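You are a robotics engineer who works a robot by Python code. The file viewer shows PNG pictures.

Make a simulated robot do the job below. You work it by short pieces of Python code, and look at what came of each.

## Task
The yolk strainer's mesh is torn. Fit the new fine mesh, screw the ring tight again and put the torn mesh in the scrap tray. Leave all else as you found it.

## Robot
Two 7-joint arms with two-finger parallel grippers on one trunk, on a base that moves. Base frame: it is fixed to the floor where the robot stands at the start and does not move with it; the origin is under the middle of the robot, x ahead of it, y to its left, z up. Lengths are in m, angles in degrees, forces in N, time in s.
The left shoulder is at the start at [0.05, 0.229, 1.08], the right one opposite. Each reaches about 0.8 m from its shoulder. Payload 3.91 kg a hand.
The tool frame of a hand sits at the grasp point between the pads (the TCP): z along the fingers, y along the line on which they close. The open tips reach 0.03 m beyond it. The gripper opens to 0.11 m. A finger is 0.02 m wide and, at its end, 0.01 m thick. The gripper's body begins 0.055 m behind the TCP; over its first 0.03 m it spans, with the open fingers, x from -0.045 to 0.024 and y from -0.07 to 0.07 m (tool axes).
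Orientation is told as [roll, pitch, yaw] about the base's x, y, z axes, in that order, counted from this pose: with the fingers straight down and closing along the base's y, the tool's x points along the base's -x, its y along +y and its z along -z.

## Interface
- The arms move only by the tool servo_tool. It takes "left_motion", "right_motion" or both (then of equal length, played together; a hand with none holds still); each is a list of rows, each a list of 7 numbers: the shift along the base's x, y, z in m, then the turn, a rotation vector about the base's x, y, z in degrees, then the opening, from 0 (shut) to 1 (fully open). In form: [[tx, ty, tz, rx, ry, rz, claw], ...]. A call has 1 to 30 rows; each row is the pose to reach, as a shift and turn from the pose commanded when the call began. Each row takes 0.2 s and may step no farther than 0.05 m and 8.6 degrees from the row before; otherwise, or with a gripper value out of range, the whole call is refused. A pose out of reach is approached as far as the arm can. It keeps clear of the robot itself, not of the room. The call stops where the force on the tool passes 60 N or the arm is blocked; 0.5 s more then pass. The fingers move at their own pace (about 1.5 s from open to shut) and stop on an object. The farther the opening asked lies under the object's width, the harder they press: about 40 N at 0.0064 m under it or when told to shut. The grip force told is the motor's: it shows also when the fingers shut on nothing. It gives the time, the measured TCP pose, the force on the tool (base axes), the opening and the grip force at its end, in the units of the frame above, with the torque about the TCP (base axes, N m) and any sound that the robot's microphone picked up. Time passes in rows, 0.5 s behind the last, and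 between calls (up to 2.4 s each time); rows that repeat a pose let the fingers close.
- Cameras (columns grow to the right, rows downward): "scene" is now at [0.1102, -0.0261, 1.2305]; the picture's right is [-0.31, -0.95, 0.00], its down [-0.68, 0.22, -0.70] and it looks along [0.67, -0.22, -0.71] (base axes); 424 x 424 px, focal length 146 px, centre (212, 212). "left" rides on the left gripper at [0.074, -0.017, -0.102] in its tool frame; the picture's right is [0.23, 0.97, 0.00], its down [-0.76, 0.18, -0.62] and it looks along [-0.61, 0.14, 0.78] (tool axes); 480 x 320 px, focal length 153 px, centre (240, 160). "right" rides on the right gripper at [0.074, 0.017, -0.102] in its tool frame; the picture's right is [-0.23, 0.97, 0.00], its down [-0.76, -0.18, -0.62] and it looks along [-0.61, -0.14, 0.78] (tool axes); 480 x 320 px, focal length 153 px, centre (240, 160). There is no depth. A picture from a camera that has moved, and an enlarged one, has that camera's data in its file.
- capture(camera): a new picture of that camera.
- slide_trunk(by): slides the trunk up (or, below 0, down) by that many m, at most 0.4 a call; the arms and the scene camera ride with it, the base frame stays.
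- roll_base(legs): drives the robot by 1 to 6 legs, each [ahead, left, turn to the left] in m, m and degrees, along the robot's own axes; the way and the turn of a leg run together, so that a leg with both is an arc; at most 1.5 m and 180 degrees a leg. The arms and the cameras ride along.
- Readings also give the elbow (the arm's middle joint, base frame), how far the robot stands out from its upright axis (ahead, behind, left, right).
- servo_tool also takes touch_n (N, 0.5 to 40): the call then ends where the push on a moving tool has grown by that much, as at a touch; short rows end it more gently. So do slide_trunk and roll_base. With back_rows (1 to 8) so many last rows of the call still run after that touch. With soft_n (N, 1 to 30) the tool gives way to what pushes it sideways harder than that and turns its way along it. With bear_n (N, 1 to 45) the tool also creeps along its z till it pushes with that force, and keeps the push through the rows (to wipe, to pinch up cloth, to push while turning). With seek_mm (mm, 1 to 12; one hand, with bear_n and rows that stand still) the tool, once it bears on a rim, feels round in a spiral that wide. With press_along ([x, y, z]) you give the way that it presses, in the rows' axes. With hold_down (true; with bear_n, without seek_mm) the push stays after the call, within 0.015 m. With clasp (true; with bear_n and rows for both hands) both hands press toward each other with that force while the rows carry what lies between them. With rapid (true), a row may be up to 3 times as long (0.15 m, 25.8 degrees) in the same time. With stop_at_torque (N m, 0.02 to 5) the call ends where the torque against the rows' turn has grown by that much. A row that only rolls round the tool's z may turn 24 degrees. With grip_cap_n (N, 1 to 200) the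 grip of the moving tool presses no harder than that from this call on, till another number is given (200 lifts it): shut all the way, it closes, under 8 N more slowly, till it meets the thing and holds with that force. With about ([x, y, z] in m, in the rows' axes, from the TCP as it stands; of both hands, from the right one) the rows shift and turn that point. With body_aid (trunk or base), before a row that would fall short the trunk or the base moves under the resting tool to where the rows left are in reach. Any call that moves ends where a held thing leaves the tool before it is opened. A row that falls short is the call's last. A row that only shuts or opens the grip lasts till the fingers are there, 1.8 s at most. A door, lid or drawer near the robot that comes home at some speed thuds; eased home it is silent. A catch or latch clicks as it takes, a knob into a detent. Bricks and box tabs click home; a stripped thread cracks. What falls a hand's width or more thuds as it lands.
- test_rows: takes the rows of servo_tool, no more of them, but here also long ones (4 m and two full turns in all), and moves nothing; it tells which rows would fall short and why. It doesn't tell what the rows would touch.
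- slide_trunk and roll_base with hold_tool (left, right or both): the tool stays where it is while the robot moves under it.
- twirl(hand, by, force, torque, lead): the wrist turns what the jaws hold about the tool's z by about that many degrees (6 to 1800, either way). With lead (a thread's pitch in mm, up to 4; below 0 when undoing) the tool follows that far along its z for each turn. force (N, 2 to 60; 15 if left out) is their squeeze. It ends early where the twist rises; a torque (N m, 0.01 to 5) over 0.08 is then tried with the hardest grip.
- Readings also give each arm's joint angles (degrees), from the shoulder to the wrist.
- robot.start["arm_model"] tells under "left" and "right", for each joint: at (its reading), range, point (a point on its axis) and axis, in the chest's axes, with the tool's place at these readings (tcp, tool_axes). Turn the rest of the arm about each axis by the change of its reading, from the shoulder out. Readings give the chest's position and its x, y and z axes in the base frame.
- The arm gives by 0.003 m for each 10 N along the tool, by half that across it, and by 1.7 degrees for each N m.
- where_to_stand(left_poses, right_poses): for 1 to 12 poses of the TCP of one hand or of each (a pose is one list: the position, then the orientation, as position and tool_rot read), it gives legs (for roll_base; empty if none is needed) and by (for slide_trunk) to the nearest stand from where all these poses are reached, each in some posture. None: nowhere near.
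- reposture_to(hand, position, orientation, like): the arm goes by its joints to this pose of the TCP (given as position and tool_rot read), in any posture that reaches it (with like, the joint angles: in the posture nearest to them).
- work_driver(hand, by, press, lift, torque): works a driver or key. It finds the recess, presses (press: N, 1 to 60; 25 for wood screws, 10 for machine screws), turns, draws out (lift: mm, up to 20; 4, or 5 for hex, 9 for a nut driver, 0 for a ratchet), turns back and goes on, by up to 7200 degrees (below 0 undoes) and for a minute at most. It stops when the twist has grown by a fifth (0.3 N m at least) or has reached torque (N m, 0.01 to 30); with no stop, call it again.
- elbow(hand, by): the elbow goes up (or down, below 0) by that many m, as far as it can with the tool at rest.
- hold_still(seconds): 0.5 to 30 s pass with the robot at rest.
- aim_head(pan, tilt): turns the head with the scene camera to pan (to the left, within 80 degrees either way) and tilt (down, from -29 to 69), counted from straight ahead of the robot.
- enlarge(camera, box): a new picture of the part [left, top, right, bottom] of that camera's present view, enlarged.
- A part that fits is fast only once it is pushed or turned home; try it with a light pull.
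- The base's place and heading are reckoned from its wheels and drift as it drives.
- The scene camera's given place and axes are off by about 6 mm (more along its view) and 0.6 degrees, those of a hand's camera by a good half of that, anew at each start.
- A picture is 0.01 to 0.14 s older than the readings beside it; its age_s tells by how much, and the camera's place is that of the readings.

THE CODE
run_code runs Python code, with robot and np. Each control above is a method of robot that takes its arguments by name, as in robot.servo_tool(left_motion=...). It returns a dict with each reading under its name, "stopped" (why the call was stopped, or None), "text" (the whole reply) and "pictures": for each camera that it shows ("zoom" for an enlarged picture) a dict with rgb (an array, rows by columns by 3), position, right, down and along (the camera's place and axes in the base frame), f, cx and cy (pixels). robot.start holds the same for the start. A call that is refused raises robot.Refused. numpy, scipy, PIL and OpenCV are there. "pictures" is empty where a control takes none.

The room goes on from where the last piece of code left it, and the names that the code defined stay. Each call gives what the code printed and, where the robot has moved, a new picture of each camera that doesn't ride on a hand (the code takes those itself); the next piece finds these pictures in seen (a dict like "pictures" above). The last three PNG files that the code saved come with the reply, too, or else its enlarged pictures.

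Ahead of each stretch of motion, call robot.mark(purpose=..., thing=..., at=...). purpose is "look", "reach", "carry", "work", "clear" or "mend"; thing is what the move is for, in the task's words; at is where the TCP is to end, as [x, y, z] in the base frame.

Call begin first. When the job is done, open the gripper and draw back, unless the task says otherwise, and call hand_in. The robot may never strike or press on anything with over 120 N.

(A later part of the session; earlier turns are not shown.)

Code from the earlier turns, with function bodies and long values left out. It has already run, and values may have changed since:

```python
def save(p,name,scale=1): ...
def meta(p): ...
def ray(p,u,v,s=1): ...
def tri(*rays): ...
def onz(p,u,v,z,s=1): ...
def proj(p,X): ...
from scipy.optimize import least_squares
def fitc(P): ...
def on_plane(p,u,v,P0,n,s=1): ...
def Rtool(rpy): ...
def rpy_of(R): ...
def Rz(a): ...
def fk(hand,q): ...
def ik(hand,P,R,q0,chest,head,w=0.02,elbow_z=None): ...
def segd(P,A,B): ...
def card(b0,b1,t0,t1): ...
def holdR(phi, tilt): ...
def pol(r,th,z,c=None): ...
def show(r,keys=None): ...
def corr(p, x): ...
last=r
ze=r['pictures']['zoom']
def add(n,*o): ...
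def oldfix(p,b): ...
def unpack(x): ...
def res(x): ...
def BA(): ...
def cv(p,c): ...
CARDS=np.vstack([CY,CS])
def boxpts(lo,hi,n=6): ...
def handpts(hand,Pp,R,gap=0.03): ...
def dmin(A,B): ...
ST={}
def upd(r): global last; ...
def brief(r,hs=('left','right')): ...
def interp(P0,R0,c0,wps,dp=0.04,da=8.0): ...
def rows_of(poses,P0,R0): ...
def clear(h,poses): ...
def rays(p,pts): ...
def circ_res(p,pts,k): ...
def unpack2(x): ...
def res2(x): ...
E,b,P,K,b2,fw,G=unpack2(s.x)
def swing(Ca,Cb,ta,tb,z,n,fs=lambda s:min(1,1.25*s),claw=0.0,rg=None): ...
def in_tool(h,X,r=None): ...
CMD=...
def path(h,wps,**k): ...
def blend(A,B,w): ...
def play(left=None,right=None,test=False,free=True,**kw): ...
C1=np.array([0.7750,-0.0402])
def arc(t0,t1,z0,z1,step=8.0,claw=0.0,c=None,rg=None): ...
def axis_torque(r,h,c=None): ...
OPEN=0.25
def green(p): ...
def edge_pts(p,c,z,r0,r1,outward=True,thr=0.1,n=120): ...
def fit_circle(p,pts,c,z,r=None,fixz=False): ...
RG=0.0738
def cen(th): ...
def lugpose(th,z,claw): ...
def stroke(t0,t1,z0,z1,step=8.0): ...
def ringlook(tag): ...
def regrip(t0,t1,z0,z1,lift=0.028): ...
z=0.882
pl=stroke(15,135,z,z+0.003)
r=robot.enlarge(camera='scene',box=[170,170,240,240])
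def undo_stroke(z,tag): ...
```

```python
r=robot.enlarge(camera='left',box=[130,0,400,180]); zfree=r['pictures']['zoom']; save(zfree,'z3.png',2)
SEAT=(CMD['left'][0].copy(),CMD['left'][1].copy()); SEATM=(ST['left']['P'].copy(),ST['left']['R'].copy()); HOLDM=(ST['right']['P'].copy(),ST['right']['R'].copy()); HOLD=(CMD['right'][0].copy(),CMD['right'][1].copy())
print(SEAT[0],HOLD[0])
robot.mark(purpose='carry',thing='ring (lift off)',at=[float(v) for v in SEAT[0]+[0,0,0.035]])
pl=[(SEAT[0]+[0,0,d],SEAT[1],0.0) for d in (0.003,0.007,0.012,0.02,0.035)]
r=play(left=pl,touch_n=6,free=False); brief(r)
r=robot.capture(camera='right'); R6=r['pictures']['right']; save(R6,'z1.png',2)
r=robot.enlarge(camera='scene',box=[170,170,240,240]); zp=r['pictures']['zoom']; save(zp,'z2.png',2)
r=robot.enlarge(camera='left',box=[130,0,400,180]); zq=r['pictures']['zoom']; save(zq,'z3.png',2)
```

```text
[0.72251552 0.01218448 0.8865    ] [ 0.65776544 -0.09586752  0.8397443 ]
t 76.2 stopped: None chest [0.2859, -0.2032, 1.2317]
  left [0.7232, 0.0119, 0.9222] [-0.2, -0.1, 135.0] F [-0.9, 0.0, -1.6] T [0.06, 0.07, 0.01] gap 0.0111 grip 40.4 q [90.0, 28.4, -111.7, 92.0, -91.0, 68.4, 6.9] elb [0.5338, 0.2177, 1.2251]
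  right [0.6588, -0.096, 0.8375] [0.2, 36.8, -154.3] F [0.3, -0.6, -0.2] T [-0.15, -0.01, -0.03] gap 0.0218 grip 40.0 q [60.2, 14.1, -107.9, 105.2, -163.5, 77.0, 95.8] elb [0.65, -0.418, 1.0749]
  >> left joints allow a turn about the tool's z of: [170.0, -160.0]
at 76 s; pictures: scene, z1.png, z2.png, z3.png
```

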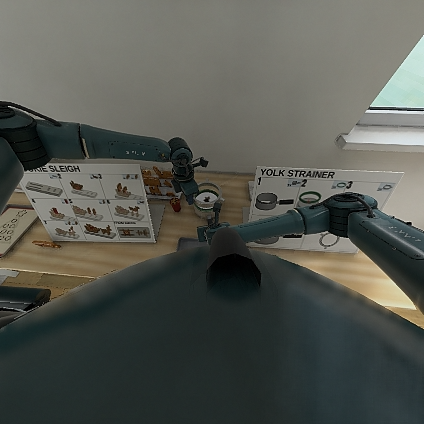

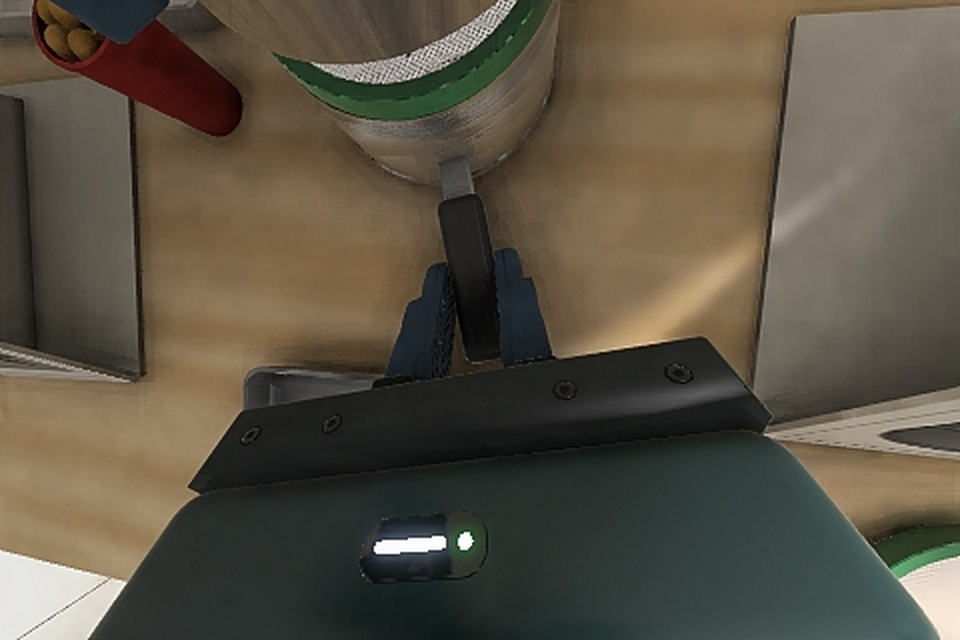

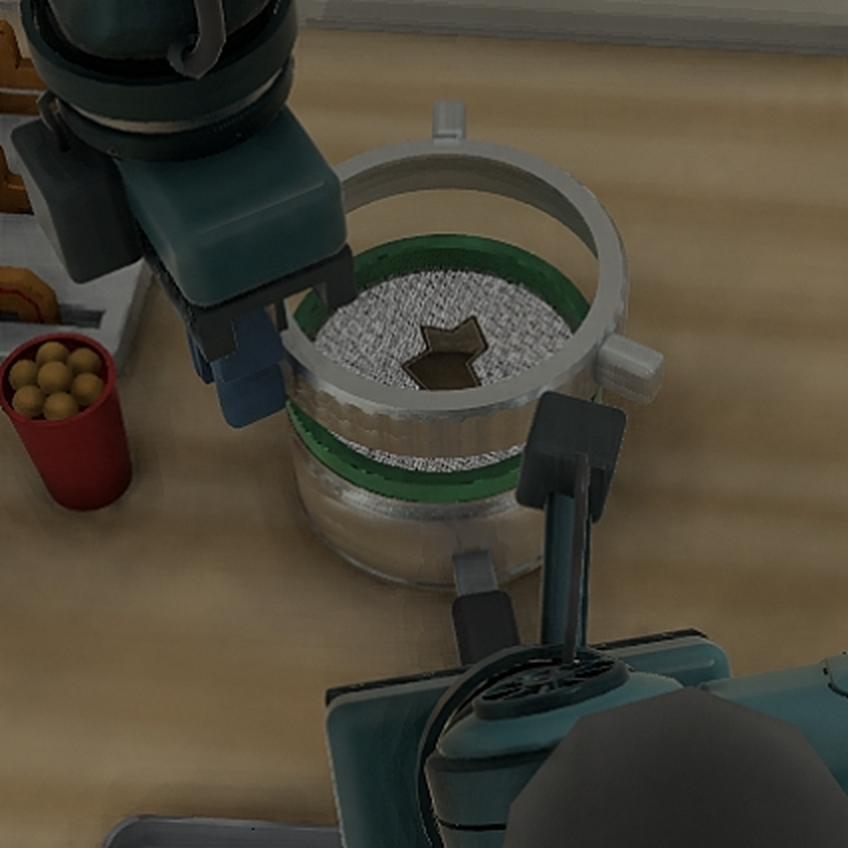

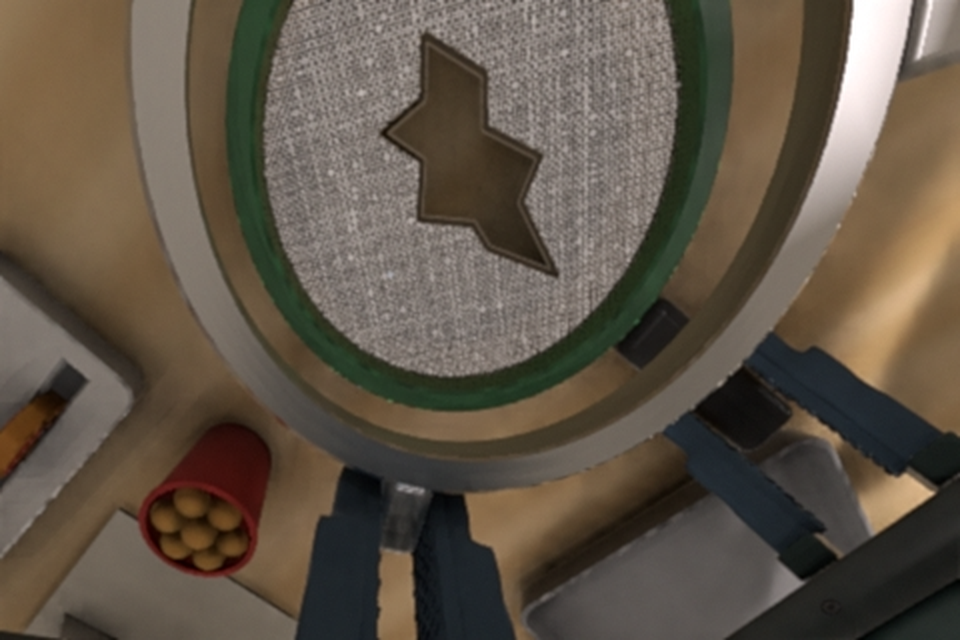

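```python
r=robot.enlarge(camera='right',box=[130,0,310,120]); zseat=r['pictures']['zoom']; save(zseat,'z1.png',2)
ringlook('oldmesh'); save(zseat,'z1.png',2)
zqc=cv(zq,'left'); zpc=cv(zp,'scene'); zsc=cv(zseat,'right')
for z in (0.864,0.866,0.868):
    print(z,'left',fit_circle(zqc,edge_pts(zqc,C1,z,0.05,0.066,thr=0.05),C1,z,0.057,fixz=True))
PHM=160; RM=Rtool([0,0,PHM+90]); RW=0.054
hov=pol(RW,PHM,0.925,C1)
park=np.array([0.665,0.21,1.18])
pl=path('left',[([0.72,0.017,1.04],SEAT[1],0),([0.705,0.06,1.14],SEAT[1],0),(park,SEAT[1],0)],dp=0.04)
pr=[(*CMD['right'],0.33)]*2+interp(*CMD['right'],0.33,[(HOLD[0]+[-0.003,-0.001,0.05],holdR(206,33),0.33,2),(hov+[-0.015,-0.01,0.015],Rtool([0,4,240]),0.22),(hov,RM,0.2)])
print(len(pl),len(pr),clear('left',pl),clear('right',pr))
ringp=np.array([[0.0738+rr*np.cos(a),rr*np.sin(a),zz] for a in np.linspace(0,6.28,36) for rr in (0.062,0.082) for zz in (0.012,0.033)])
n=max(len(pl),len(pr)); A=pl+[pl[-1]]*(n-len(pl)); B=pr+[pr[-1]]*(n-len(pr))
print([dmin(np.vstack([handpts('left',a[0],a[1],0.011),ringp@a[1].T+a[0]]),handpts('right',b[0],b[1],b[2]*0.11)) for a,b in zip(A,B)])
print('ring-card',min(dmin(ringp@a[1].T+a[0],CARDS) for a in pl))
print(play(left=pl,right=pr,test=True))
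q=np.array(last['right_joint angles']); chest=np.array(last['chest position'])
for p_,R,c in pr[3::2]+[(hov-[0,0,0.037],RM,0)]:
    q,e_,er,pts=ik('right',p_,R,q,chest,11.9); print(np.round(q),round(e_,4),np.round(pts[3],3),round(segd(CARDS,pts[3],pts[5]),3))
```

```text
0.864 left (array([ 0.7737, -0.041 ,  0.0575]), 0.18, 77)
0.866 left (array([ 0.7739, -0.0408,  0.0568]), 0.17, 77)
0.868 left (array([ 0.7741, -0.0407,  0.0561]), 0.15, 77)
11 12 0.058 0.048
[0.032, 0.023, 0.022, 0.027, 0.023, 0.032, 0.035, 0.04, 0.037, 0.035, 0.053, 0.042]
ring-card 0.054
every row is in reach
[  65.   15. -103.  112. -153.   82.   92.] 0.0 [ 0.664 -0.42   1.1  ] 0.14
[  70.   13.  -98.  104. -135.   77.   72.] 0.0 [ 0.674 -0.406  1.125] 0.131
[  73.    8.  -94.   93. -119.   77.   50.] 0.0 [ 0.677 -0.381  1.141] 0.113
[  75.    1.  -90.   77. -106.   83.   28.] 0.0 [ 0.673 -0.342  1.152] 0.106
[  75.   -4.  -91.   65. -104.   84.   12.] 0.0 [ 0.664 -0.314  1.151] 0.101
[  71.   -5.  -93.   61. -106.   80.   10.] 0.0 [ 0.656 -0.309  1.133] 0.092
at 76 s; pictures: scene, z1.png
```

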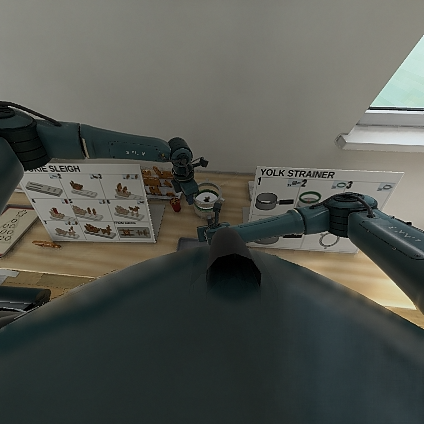

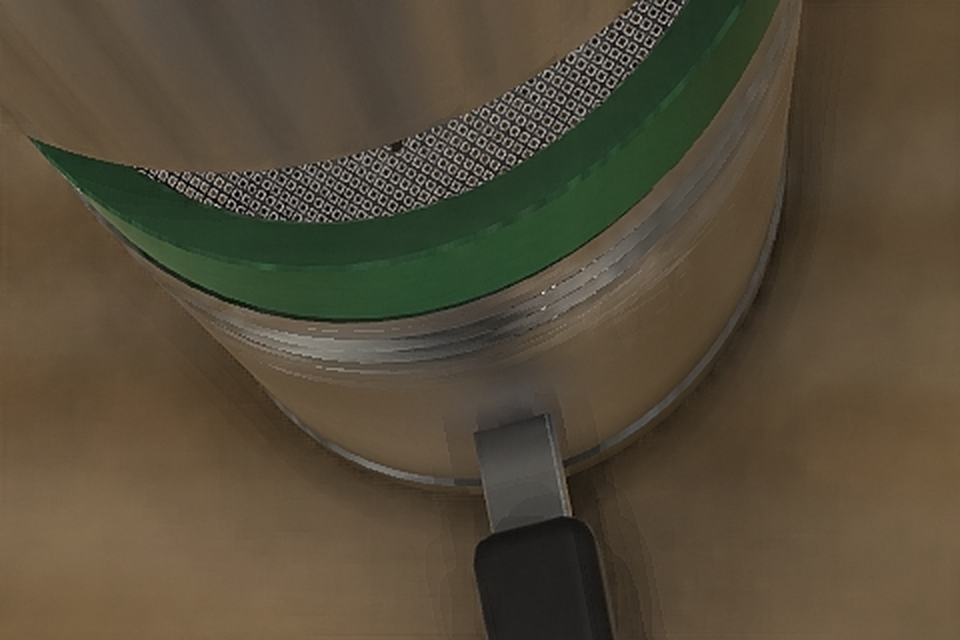

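```python
C1=np.array([0.7742,-0.0405]); hov=pol(RW,PHM,0.92,C1)
pr=[(*CMD['right'],0.33)]*3+interp(*CMD['right'],0.33,[(HOLD[0]+[-0.003,-0.001,0.05],holdR(206,33),0.33,2),(hov+[-0.015,-0.01,0.02],Rtool([0,4,240]),0.22),(hov,RM,0.2)])
robot.mark(purpose='reach',thing='torn mesh',at=[float(v) for v in hov])
r=play(left=pl,right=pr); brief(r)
r=robot.capture(camera='right'); R7=r['pictures']['right']; save(R7,'z1.png',2)
r=robot.enlarge(camera='right',box=[170,0,440,180]); zt1=r['pictures']['zoom']; save(zt1,'z2.png',2)
r=robot.enlarge(camera='scene',box=[170,170,240,240]); zt2=r['pictures']['zoom']; save(zt2,'z3.png',2)
```

```text
t 79.5 stopped: None chest [0.2859, -0.2024, 1.2322]
  left [0.6663, 0.2088, 1.1798] [0.1, 0.0, 135.0] F [-0.9, 0.8, -1.5] T [0.08, 0.05, -0.03] gap 0.0111 grip 40.4 q [117.5, 58.6, -102.0, 95.3, -74.7, 100.2, -20.4] elb [0.3917, 0.3144, 1.3118]
  right [0.7223, -0.0229, 0.9193] [-0.2, -0.3, -109.6] F [-0.1, 0.5, 0.6] T [0.0, 0.03, 0.0] gap 0.0217 grip 0.0 q [76.4, -4.2, -94.5, 64.9, -100.6, 81.4, 12.0] elb [0.6649, -0.3132, 1.1609]
  >> left joints allow a turn about the tool's z of: [150.0, -190.0]
  >> right joints allow a turn about the tool's z of: [160.0, -180.0]
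at 80 s; pictures: scene, z1.png, z2.png, z3.png
```

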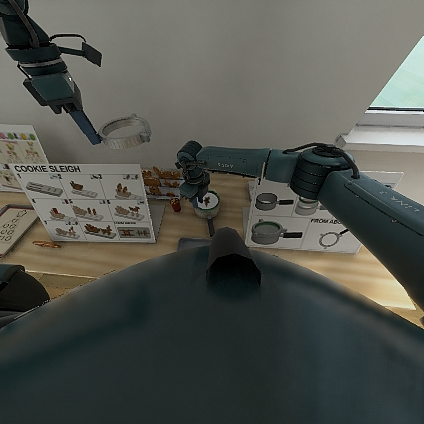

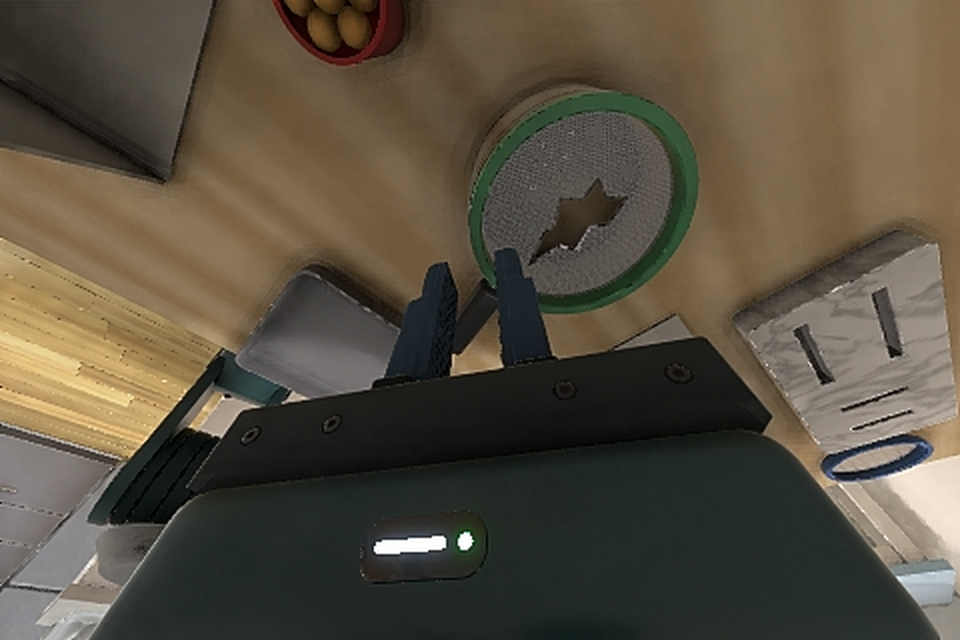

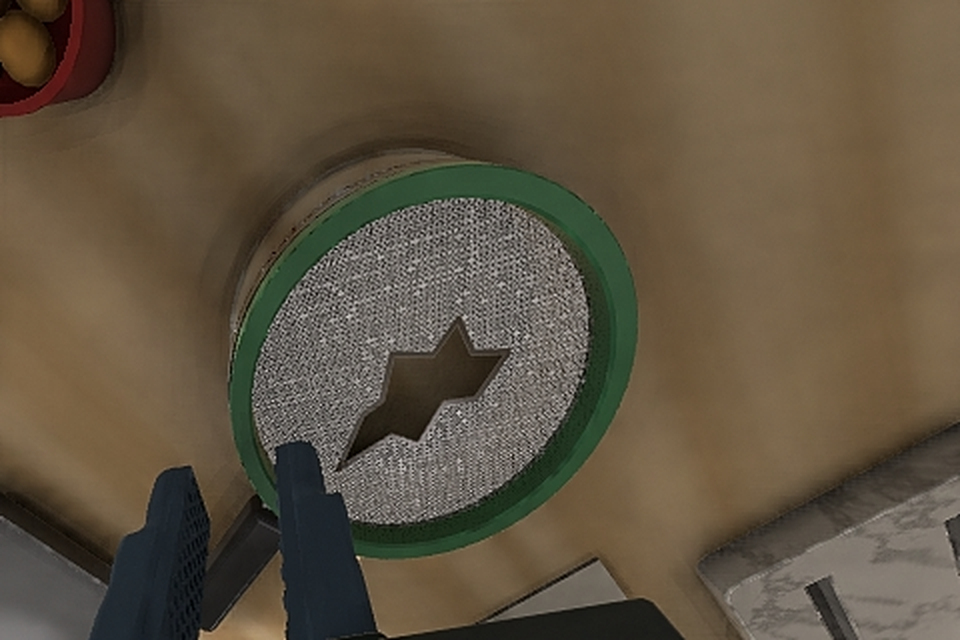

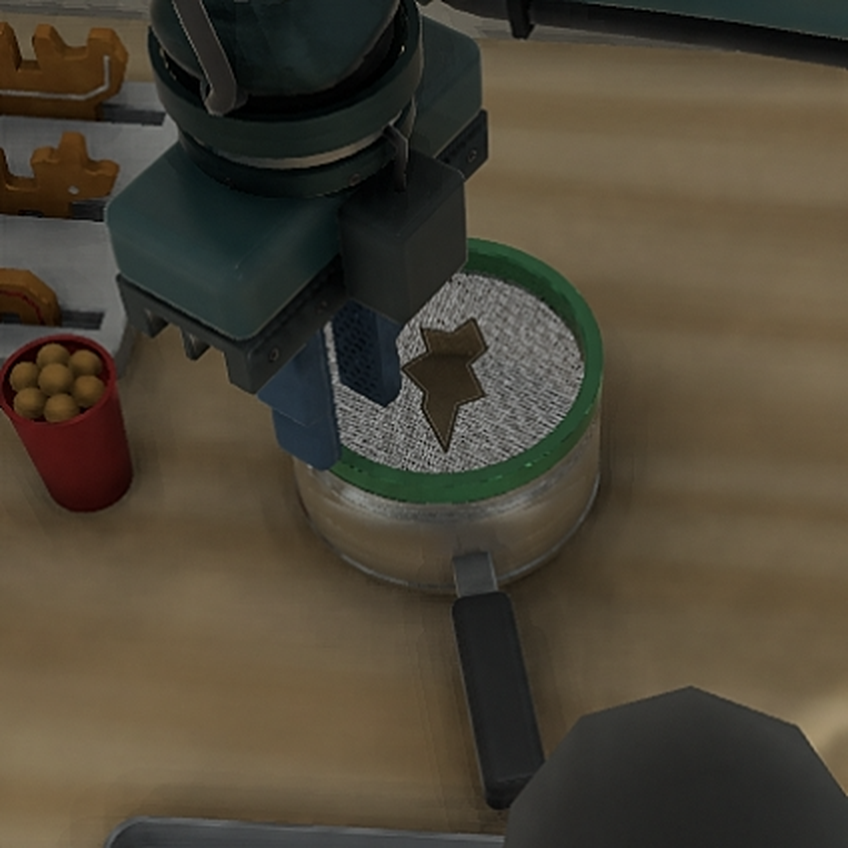

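```python
def fing_pred(p,h,r=None):
    r=r or last; g_=r[h+'_finger_gap']/2+0.0005; Pp=np.array(r[h+'_position']); R=Rtool(r[h+'_tool_rot'])
    return [np.round(2*proj(p,Pp+R@np.array(X)),1) for X in ([0.009,-g_,0.03],[0.009,g_,0.03],[-0.009,-g_,0.03])]
r=robot.enlarge(camera='right',box=[200,110,290,170]); zu=r['pictures']['zoom']; save(zu,'z1.png',2)
print(fing_pred(cv(zu,'right'),'right'))
def mesh_fit(p,c,z,ro=0.0572,ri=0.0508,thr=0.08,free_r=False):
    c=np.array(c[:2]); O=np.array(p['position'])[:2]
    def side(pts,sign,r_):
        X=np.array([onz(p,u,v,z,2)[:2] for u,v in pts]); n=(X-c)/np.linalg.norm(X-c,axis=1)[:,None]
        return pts[sign*((O-X)*n).sum(1)>0.004]
    po=side(edge_pts(p,c,z,0.048,0.068,True,thr,180),-1,ro); pi_=side(edge_pts(p,c,z,0.04,0.06,False,thr,180),1,ri)
    f=lambda k: np.r_[circ_res(p,po,np.array([*k[:3],ro])),circ_res(p,pi_,np.array([*k[:3],ri+k[3]])) if len(pi_) else []]*p['f']
    s=least_squares(f,[*c,z,0],loss='cauchy',x_scale=0.001)
    return np.round(s.x,4),round(float(np.median(np.abs(s.fun))),2),len(po),len(pi_)
print('zt1',mesh_fit(cv(zt1,'right'),C1,0.866))
print('zq',mesh_fit(zqc,C1,0.866,thr=0.05))
print('ze',mesh_fit(cv(ze,'right'),[0.566,-0.346],0.8137))
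print('tear',tri(ray(cv(zt1,'right'),339,470,2),ray(cv(zt2,'scene'),446,452,2),ray(zqc,558,276,2)),tri(ray(cv(zt1,'right'),512,349,2),ray(cv(zt2,'scene'),471,318,2),ray(zqc,425,32,2)))
```

```text
[array([272.3, 242.6]), array([520. , 188.4]), array([326.9, 404.1])]
zt1 (array([ 0.7738, -0.0399,  0.8642,  0.0002]), 0.09, 116, 48)
zq (array([ 0.7738, -0.0409,  0.8648,  0.    ]), 0.17, 115, 0)
ze (array([ 0.565 , -0.3459,  0.8133, -0.    ]), 0.09, 120, 59)
tear (array([ 0.7412, -0.0518,  0.8547]), [0.0012, 0.0011, 0.001]) (array([ 0.8027, -0.0441,  0.8542]), [0.0011, 0.0008, 0.001])
at 80 s; pictures: z1.png
```

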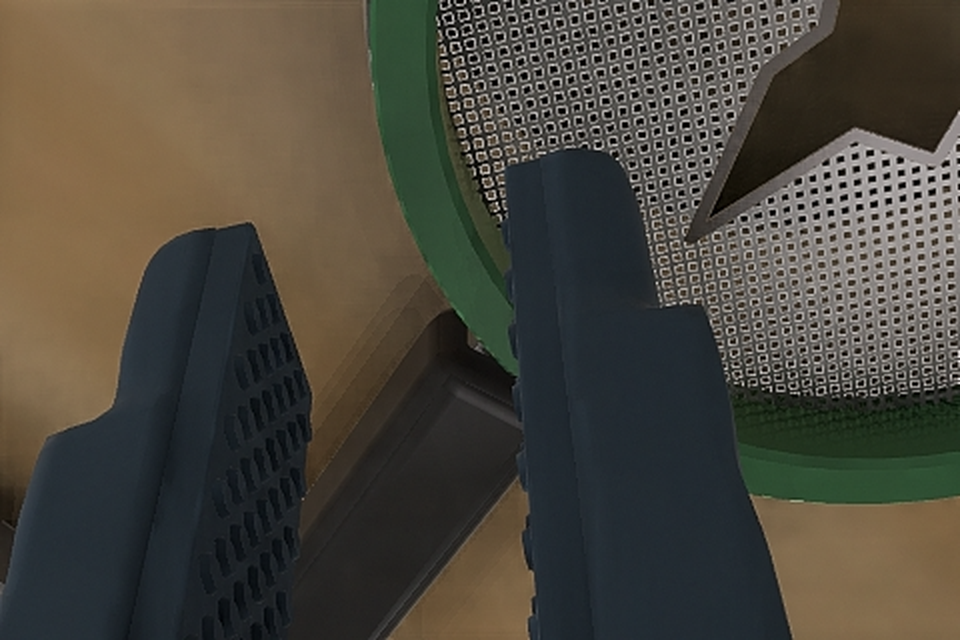

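```python
E['right']=E['right']+np.array([0.0015,0.0014,0,0,0,0])
C1=np.array([0.7745,-0.0408]); RW=0.0536
PM=pol(RW,PHM,0.888,C1)
r=play(right=[(PM+[0,0,0.015],RM,0.19),(PM+[0,0,0.006],RM,0.18),(PM,RM,0.18)],touch_n=5); brief(r,['right'])
assert not r['stopped']
r=play(right=[(*CMD['right'],0.0)],free=False); brief(r,['right'])
GM_old=(CMD['right'][0].copy(),CMD['right'][1].copy()); GM_oldM=(ST['right']['P'].copy(),ST['right']['R'].copy())
r=robot.enlarge(camera='right',box=[170,20,440,200]); zv=r['pictures']['zoom']; save(zv,'z1.png',2)
fit_old=mesh_fit(cv(zv,'right'),C1,0.864); print(fit_old,in_tool('right',fit_old[0][:3]))
r=robot.enlarge(camera='scene',box=[170,170,240,240]); zw=r['pictures']['zoom']; save(zw,'z2.png',2)
```

```text
t 81.3 stopped: None chest [0.2859, -0.2026, 1.2322]
  right [0.7249, -0.0231, 0.8863] [0.2, -0.1, -110.2] F [0.0, -0.1, -0.2] T [-0.01, -0.01, 0.01] gap 0.0193 grip 0.0 q [73.4, -5.1, -96.4, 61.6, -102.5, 78.1, 11.2] elb [0.656, -0.3117, 1.1409]
  >> right joints allow a turn about the tool's z of: [160.0, -180.0]
t 81.8 stopped: None chest [0.2859, -0.2024, 1.2322]
  right [0.7249, -0.0229, 0.8861] [0.1, -0.1, -110.0] F [0.0, 0.8, 1.1] T [0.0, 0.04, 0.05] gap 0.0072 grip 39.8 q [73.4, -5.1, -96.4, 61.6, -102.5, 78.1, 11.1] elb [0.656, -0.3117, 1.1409]
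  >> right joints allow a turn about the tool's z of: [160.0, -180.0]
(array([ 0.7736, -0.0429,  0.8661,  0.0002]), 0.12, 113, 47) [-0.00210256  0.05256844  0.02009548]
at 82 s; pictures: scene, z1.png, z2.png
```

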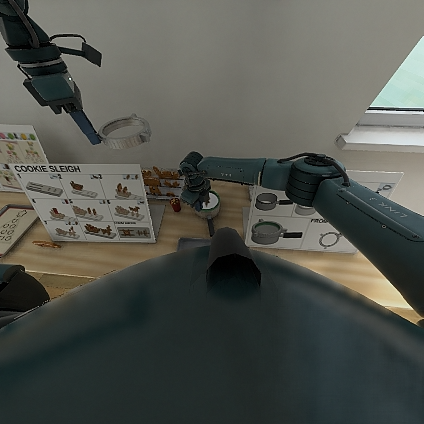

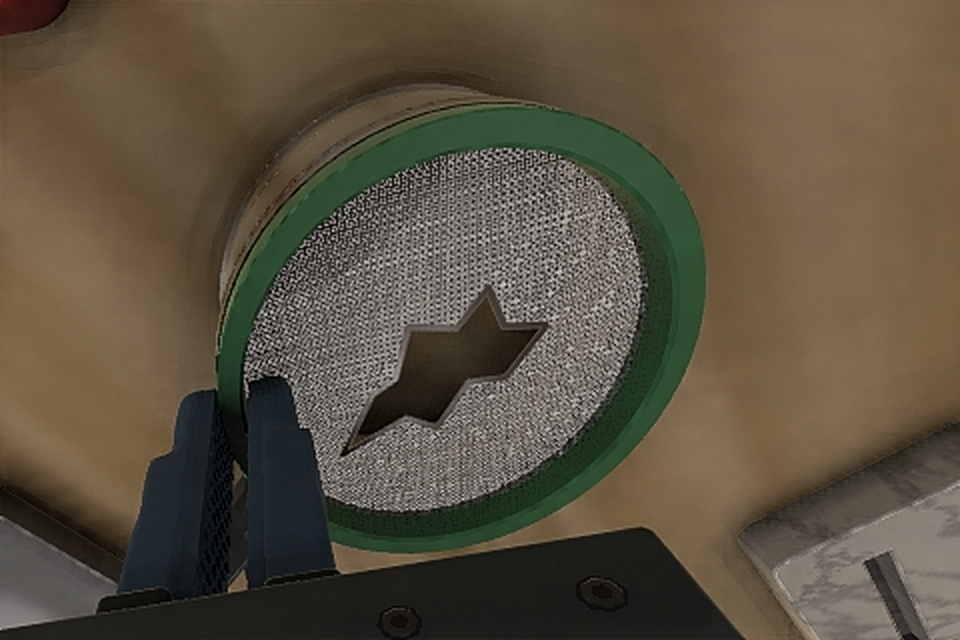

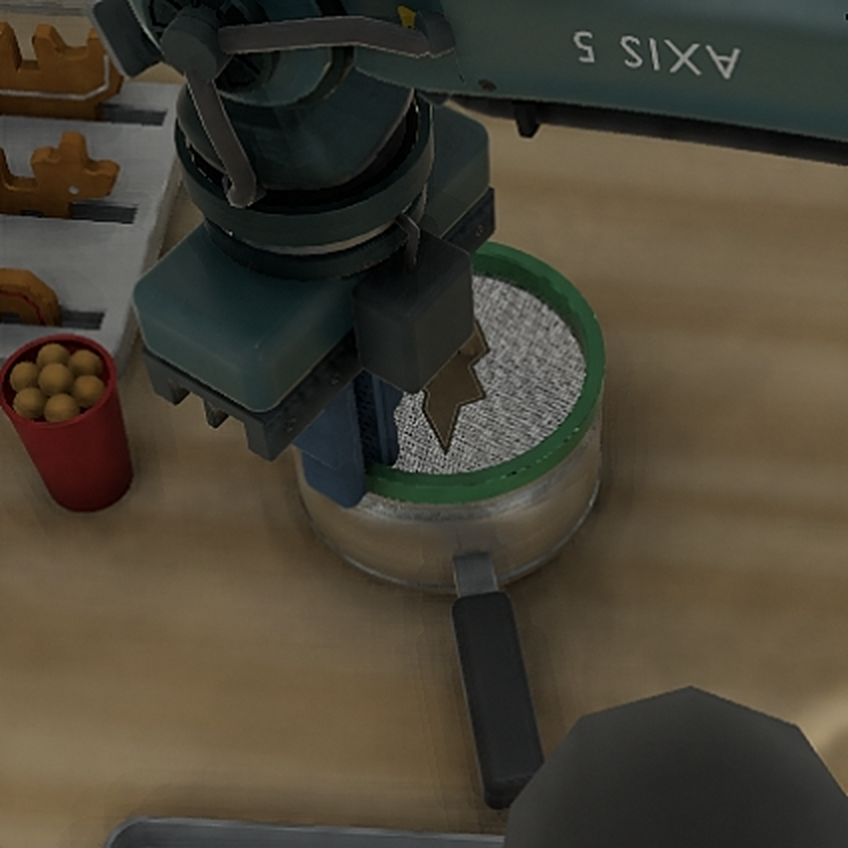

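```python
P0=CMD['right'][0].copy()
robot.mark(purpose='carry',thing='torn mesh',at=[0.49,-0.05,0.84])
r=play(right=[(P0+[0,0,d],CMD['right'][1],0.0) for d in (0.003,0.008,0.016,0.032)],free=False); brief(r,['right'])
r=robot.enlarge(camera='right',box=[170,20,440,200]); zx=r['pictures']['zoom']; save(zx,'z1.png',2)
f_=mesh_fit(cv(zx,'right'),C1,0.897); print(f_,in_tool('right',f_[0][:3]))
r=robot.enlarge(camera='scene',box=[170,170,240,240]); zy=r['pictures']['zoom']; save(zy,'z2.png',2)
TC=np.mean([P[n] for n in ('Y_FR','Y_FL','Y_NR','Y_NL')],0); print('tray centre',TC)
```

```text
t 83.1 stopped: None chest [0.2859, -0.2025, 1.2322]
  right [0.7233, -0.0235, 0.9183] [0.1, -0.1, -110.2] F [0.9, 0.3, -0.3] T [-0.02, 0.0, -0.04] gap 0.0072 grip 39.9 q [76.5, -4.1, -94.7, 64.9, -100.8, 81.1, 12.6] elb [0.6647, -0.3138, 1.1603]
  >> right joints allow a turn about the tool's z of: [160.0, -180.0]
(array([ 0.774 , -0.0423,  0.8973,  0.0003]), 0.13, 112, 47) [-0.0001004   0.05403647  0.02109455]
tray centre [ 0.53883333 -0.06754819  0.81999327]
at 83 s; pictures: scene, z1.png, z2.png
```

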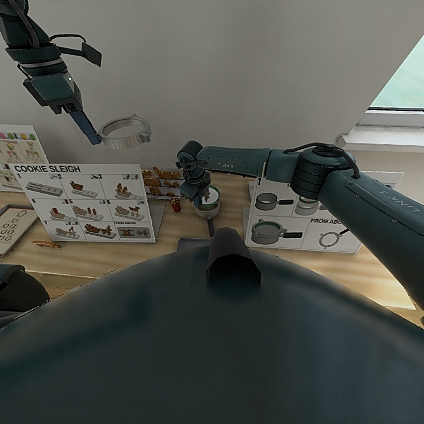

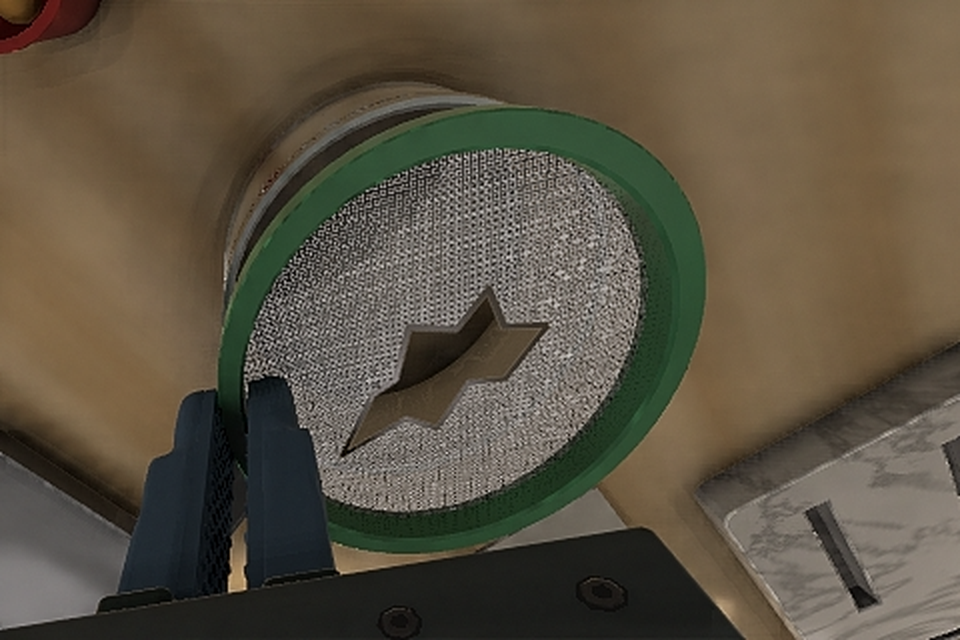

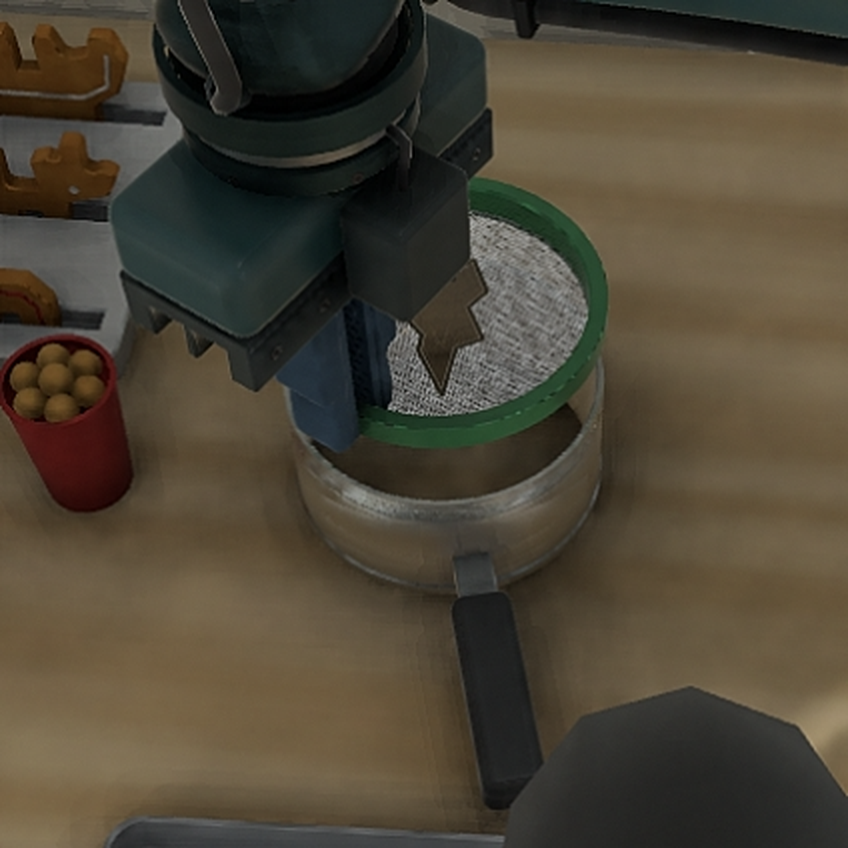

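```python
RT=Rtool([0,0,-120]); PT=pol(RW,150,0.868,TC[:2])
pr=path('right',[([0.66,-0.027,0.92],Rtool([0,0,-113]),0),([0.55,-0.037,0.895],Rtool([0,0,-118]),0),(PT,RT,0)],dp=0.035)
print(clear('right',pr),play(right=pr+[(PT-[0,0,0.032],RT,0)],test=True))
r=play(right=pr); brief(r,['right'])
r=robot.capture(camera='right'); R8=r['pictures']['right']; save(R8,'z1.png',2)
r=robot.enlarge(camera='scene',box=[170,170,240,240]); zbody=r['pictures']['zoom']; save(zbody,'z2.png',2)
```

```text
0.072 every row is in reach
t 85.3 stopped: None chest [0.286, -0.2026, 1.2322]
  right [0.4928, -0.0403, 0.8681] [-0.1, -0.1, -119.7] F [0.0, 0.2, 0.1] T [0.02, 0.01, 0.0] gap 0.0072 grip 40.6 q [66.5, -8.0, -105.4, 98.3, -114.9, 82.4, 62.8] elb [0.637, -0.2956, 1.1064]
  >> right joints allow a turn about the tool's z of: [130.0, -240.0]
at 85 s; pictures: scene, z1.png, z2.png
```

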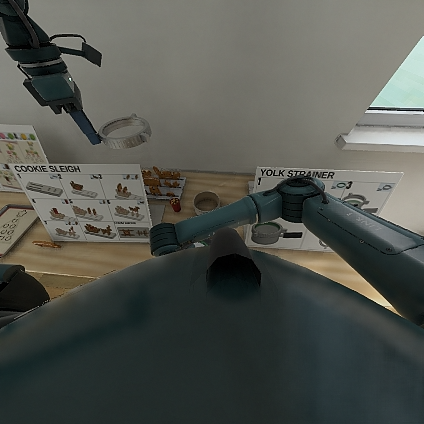

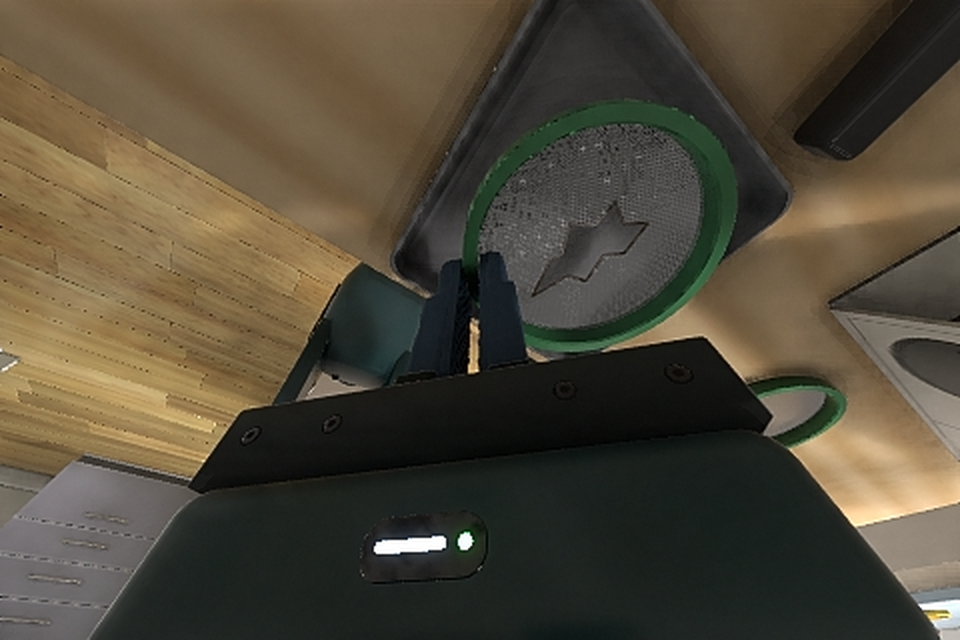

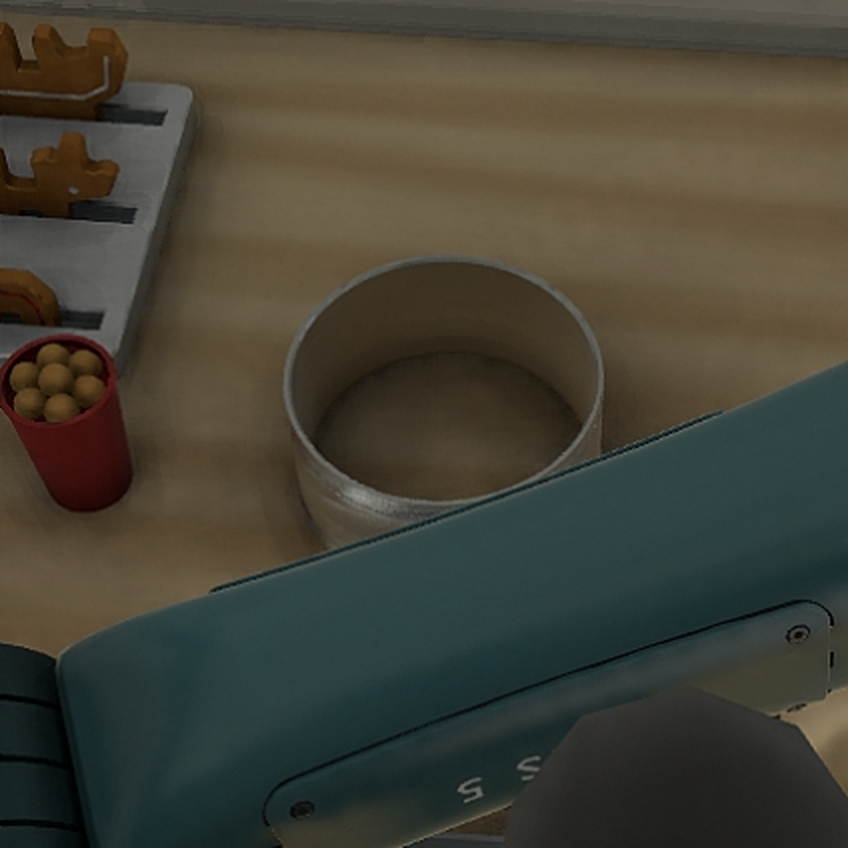

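```python
R8c=cv(R8,'right')
pts={'NL':(392,262),'FR':(792,198),'left side':(530,3),'left side2':(440,175),'far side':(655,3),'far side2':(750,135),'right side':(735,255),'near side':(425,295)}
mc=ST['right']['P']+ST['right']['R']@np.array([0,0.0535,0.021]); print('mesh centre',mc)
ua=np.array([0.978,0.208]); ub=np.array([-0.208,0.978])
for k,(u,v) in pts.items():
    X=onz(R8c,u,v,0.82,2); w=X[:2]-mc[:2]; print(k,X,round(w@ua,4),round(w@ub,4))
```

```text
mesh centre [ 0.53922164 -0.06682082  0.84700669]
NL [ 0.4563 -0.0119  0.82  ] -0.0697 0.071
FR [ 0.6235 -0.1229  0.82  ] 0.0708 -0.0724
left side [0.5724 0.0154 0.82  ] 0.0496 0.0735
left side2 [ 0.5087 -0.0002  0.82  ] -0.016 0.0715
far side [ 0.6038 -0.0143  0.82  ] 0.0741 0.0379
far side2 [ 0.6163 -0.0803  0.82  ] 0.0726 -0.0292
right side [ 0.5945 -0.1366  0.82  ] 0.0395 -0.0797
near side [ 0.4527 -0.0385  0.82  ] -0.0787 0.0457
at 85 s; pictures: none, as the robot has not moved
```

```python
PT2=PT+np.r_[-0.002*ua-0.003*ub,0]
r=play(right=[(np.r_[PT2[:2],z],RT,0.0) for z in (0.853,0.845,0.841,0.838,0.835,0.832)],touch_n=2.5); brief(r,['right'])
r=robot.capture(camera='right'); save(r['pictures']['right'],'z1.png',2)
```

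```text
(resync right 0.0062 0.3 )
t 87.6 stopped: stopped in row 6 (right hand): the force on the tool changed by as much as was asked; the commanded pose now lies on the row's line, as far along as the tool got chest [0.2858, -0.2025, 1.2322]
  right [0.4899, -0.0452, 0.838] [0.0, -0.1, -119.7] F [-1.3, 0.6, 0.8] T [-0.05, -0.04, 0.04] gap 0.0072 grip 40.0 q [63.8, -7.6, -108.5, 96.0, -117.8, 79.4, 62.1] elb [0.6332, -0.3029, 1.0926]
  >> right joints allow a turn about the tool's z of: [130.0, -240.0]
  >> stopped in row 6 (right hand): the force on the tool changed by as much as was asked; the commanded pose now lies on the row's line, as far along as the tool got
at 88 s; pictures: scene, z1.png
```

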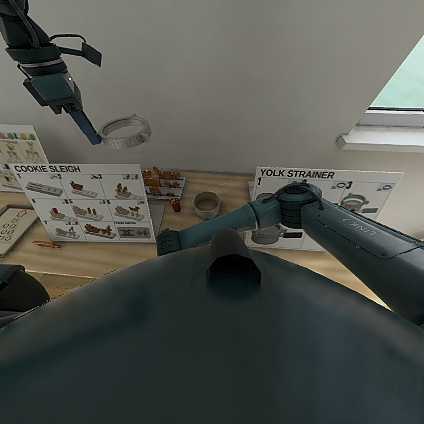

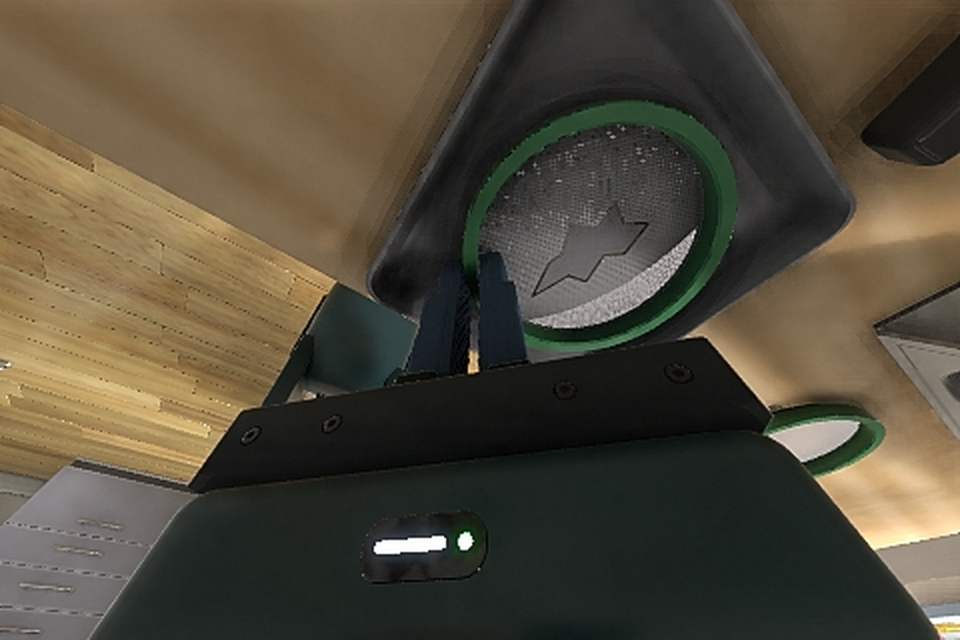

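```python
P0=CMD['right'][0].copy(); R0_=CMD['right'][1]
robot.mark(purpose='clear',thing='torn mesh',at=[float(v) for v in P0+[0,0,0.04]])
r=play(right=[(P0,R0_,0.16),(P0+[0,0,0.015],R0_,0.16),(P0+[0,0,0.04],R0_,0.16)]); brief(r,['right'])
r=robot.capture(camera='right'); save(r['pictures']['right'],'z1.png',2)
CN=np.array([0.5655,-0.3465]); hov=pol(RW,PHM,0.868,CN)
pr=path('right',[([0.505,-0.28,0.885],Rtool([0,0,-112]),0.2),(hov,RM,0.2)],dp=0.04)
print(clear('right',pr),play(right=pr+[(hov-[0,0,0.032],RM,0.2)],test=True))
robot.mark(purpose='reach',thing='new fine mesh',at=[float(v) for v in hov-[0,0,0.032]])
r=play(right=pr); brief(r,['right'])
r=robot.enlarge(camera='right',box=[170,20,440,200]); zn1=r['pictures']['zoom']; save(zn1,'z2.png',2)
f_=mesh_fit(cv(zn1,'right'),CN,0.814); print(f_,in_tool('right',f_[0][:3]))
```

```text
t 88.9 stopped: None chest [0.2859, -0.2025, 1.2322]
  right [0.4915, -0.0449, 0.8778] [-0.1, 0.0, -120.2] F [-1.0, -0.9, -0.4] T [0.01, 0.03, 0.01] gap 0.0174 grip 0.1 q [67.2, -7.3, -104.6, 100.5, -114.5, 83.6, 64.3] elb [0.6427, -0.3015, 1.1086]
  >> right joints allow a turn about the tool's z of: [130.0, -240.0]
0.105 every row is in reach
t 91.1 stopped: None chest [0.285, -0.2022, 1.2335]
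  right [0.5155, -0.3288, 0.8683] [-0.2, 0.3, -110.4] F [-0.5, -0.3, -0.3] T [0.01, -0.01, -0.01] gap 0.0219 grip 0.0 q [75.1, 47.1, -126.6, 141.6, -135.7, 71.4, 48.1] elb [0.6346, -0.5845, 1.1654]
  >> right joints allow a turn about the tool's z of: [180.0, -100.0]
(array([ 0.5654, -0.3483,  0.8143,  0.    ]), 0.12, 119, 47) [-0.00116598  0.05375568  0.05380732]
at 91 s; pictures: scene, z1.png, z2.png
```

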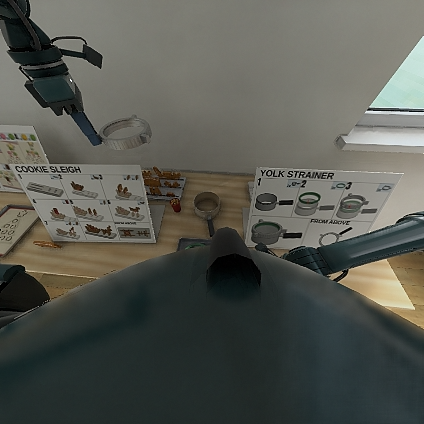

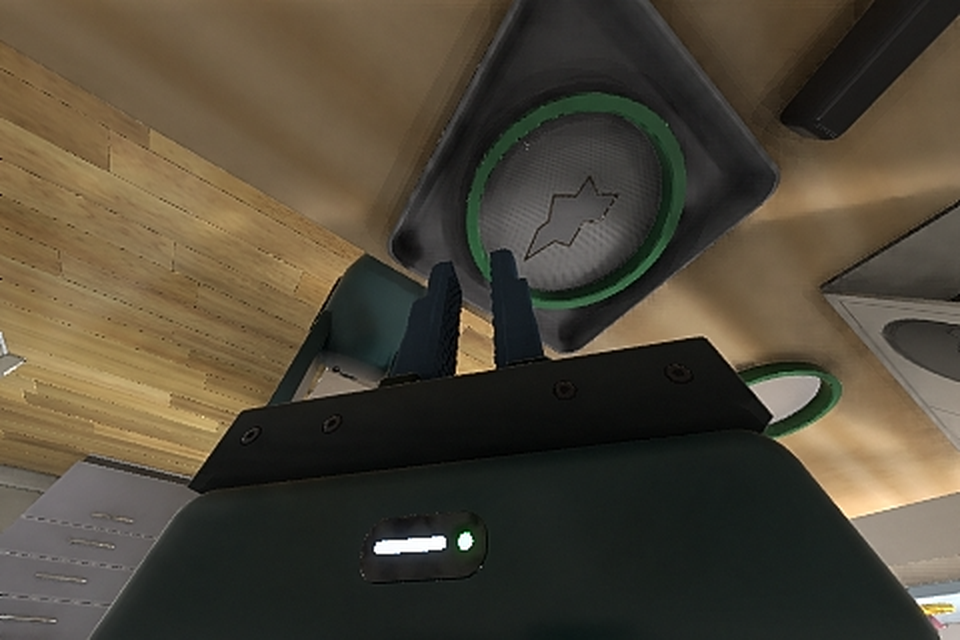

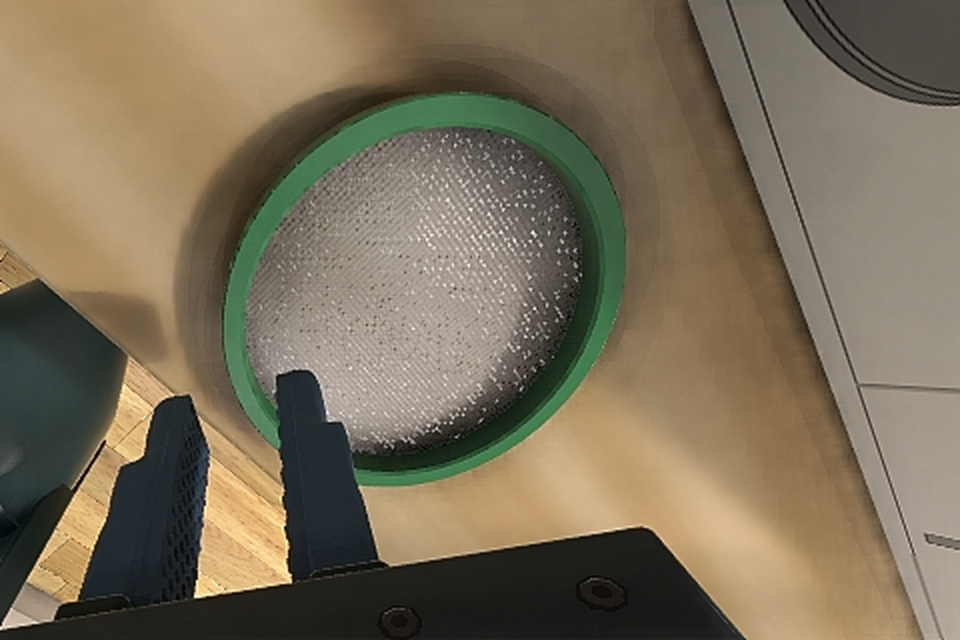

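```python
P0=CMD['right'][0]+CMD['right'][1]@np.array([-0.001,0.0002,0]); dz=0.0538-0.0228
r=play(right=[(P0-[0,0,0.016],RM,0.19),(P0-[0,0,0.026],RM,0.18),(P0-[0,0,dz],RM,0.18)],touch_n=4); brief(r,['right'])
assert not r['stopped']
r=play(right=[(*CMD['right'],0.0)],free=False); brief(r,['right'])
r=robot.enlarge(camera='right',box=[170,20,440,200]); zn2=r['pictures']['zoom']; save(zn2,'z1.png',2)
f_=mesh_fit(cv(zn2,'right'),CN,0.814); print(f_,in_tool('right',f_[0][:3]))
r=robot.enlarge(camera='scene',box=[170,170,240,240]); zbody=r['pictures']['zoom']; save(zbody,'z2.png',2)
```

```text
t 92.8 stopped: None chest [0.2849, -0.2024, 1.2335]
  right [0.5158, -0.329, 0.8367] [0.0, 0.1, -110.1] F [-0.9, 0.4, 0.0] T [-0.01, 0.05, -0.01] gap 0.0196 grip 0.1 q [70.7, 45.7, -127.7, 136.7, -140.0, 68.9, 47.7] elb [0.6338, -0.5789, 1.1488]
  >> right joints allow a turn about the tool's z of: [180.0, -100.0]
t 93.7 stopped: None chest [0.2849, -0.2024, 1.2335]
  right [0.5158, -0.329, 0.8368] [0.0, 0.1, -110.1] F [1.0, -0.3, 0.4] T [-0.02, 0.0, 0.0] gap 0.0067 grip 40.6 q [70.7, 45.7, -127.7, 136.7, -139.9, 69.0, 47.7] elb [0.6338, -0.5789, 1.1488]
  >> right joints allow a turn about the tool's z of: [180.0, -100.0]
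(array([ 0.5645, -0.3476,  0.8135,  0.0001]), 0.12, 113, 47) [-0.00077159  0.05212596  0.02329869]
at 94 s; pictures: scene, z1.png, z2.png
```

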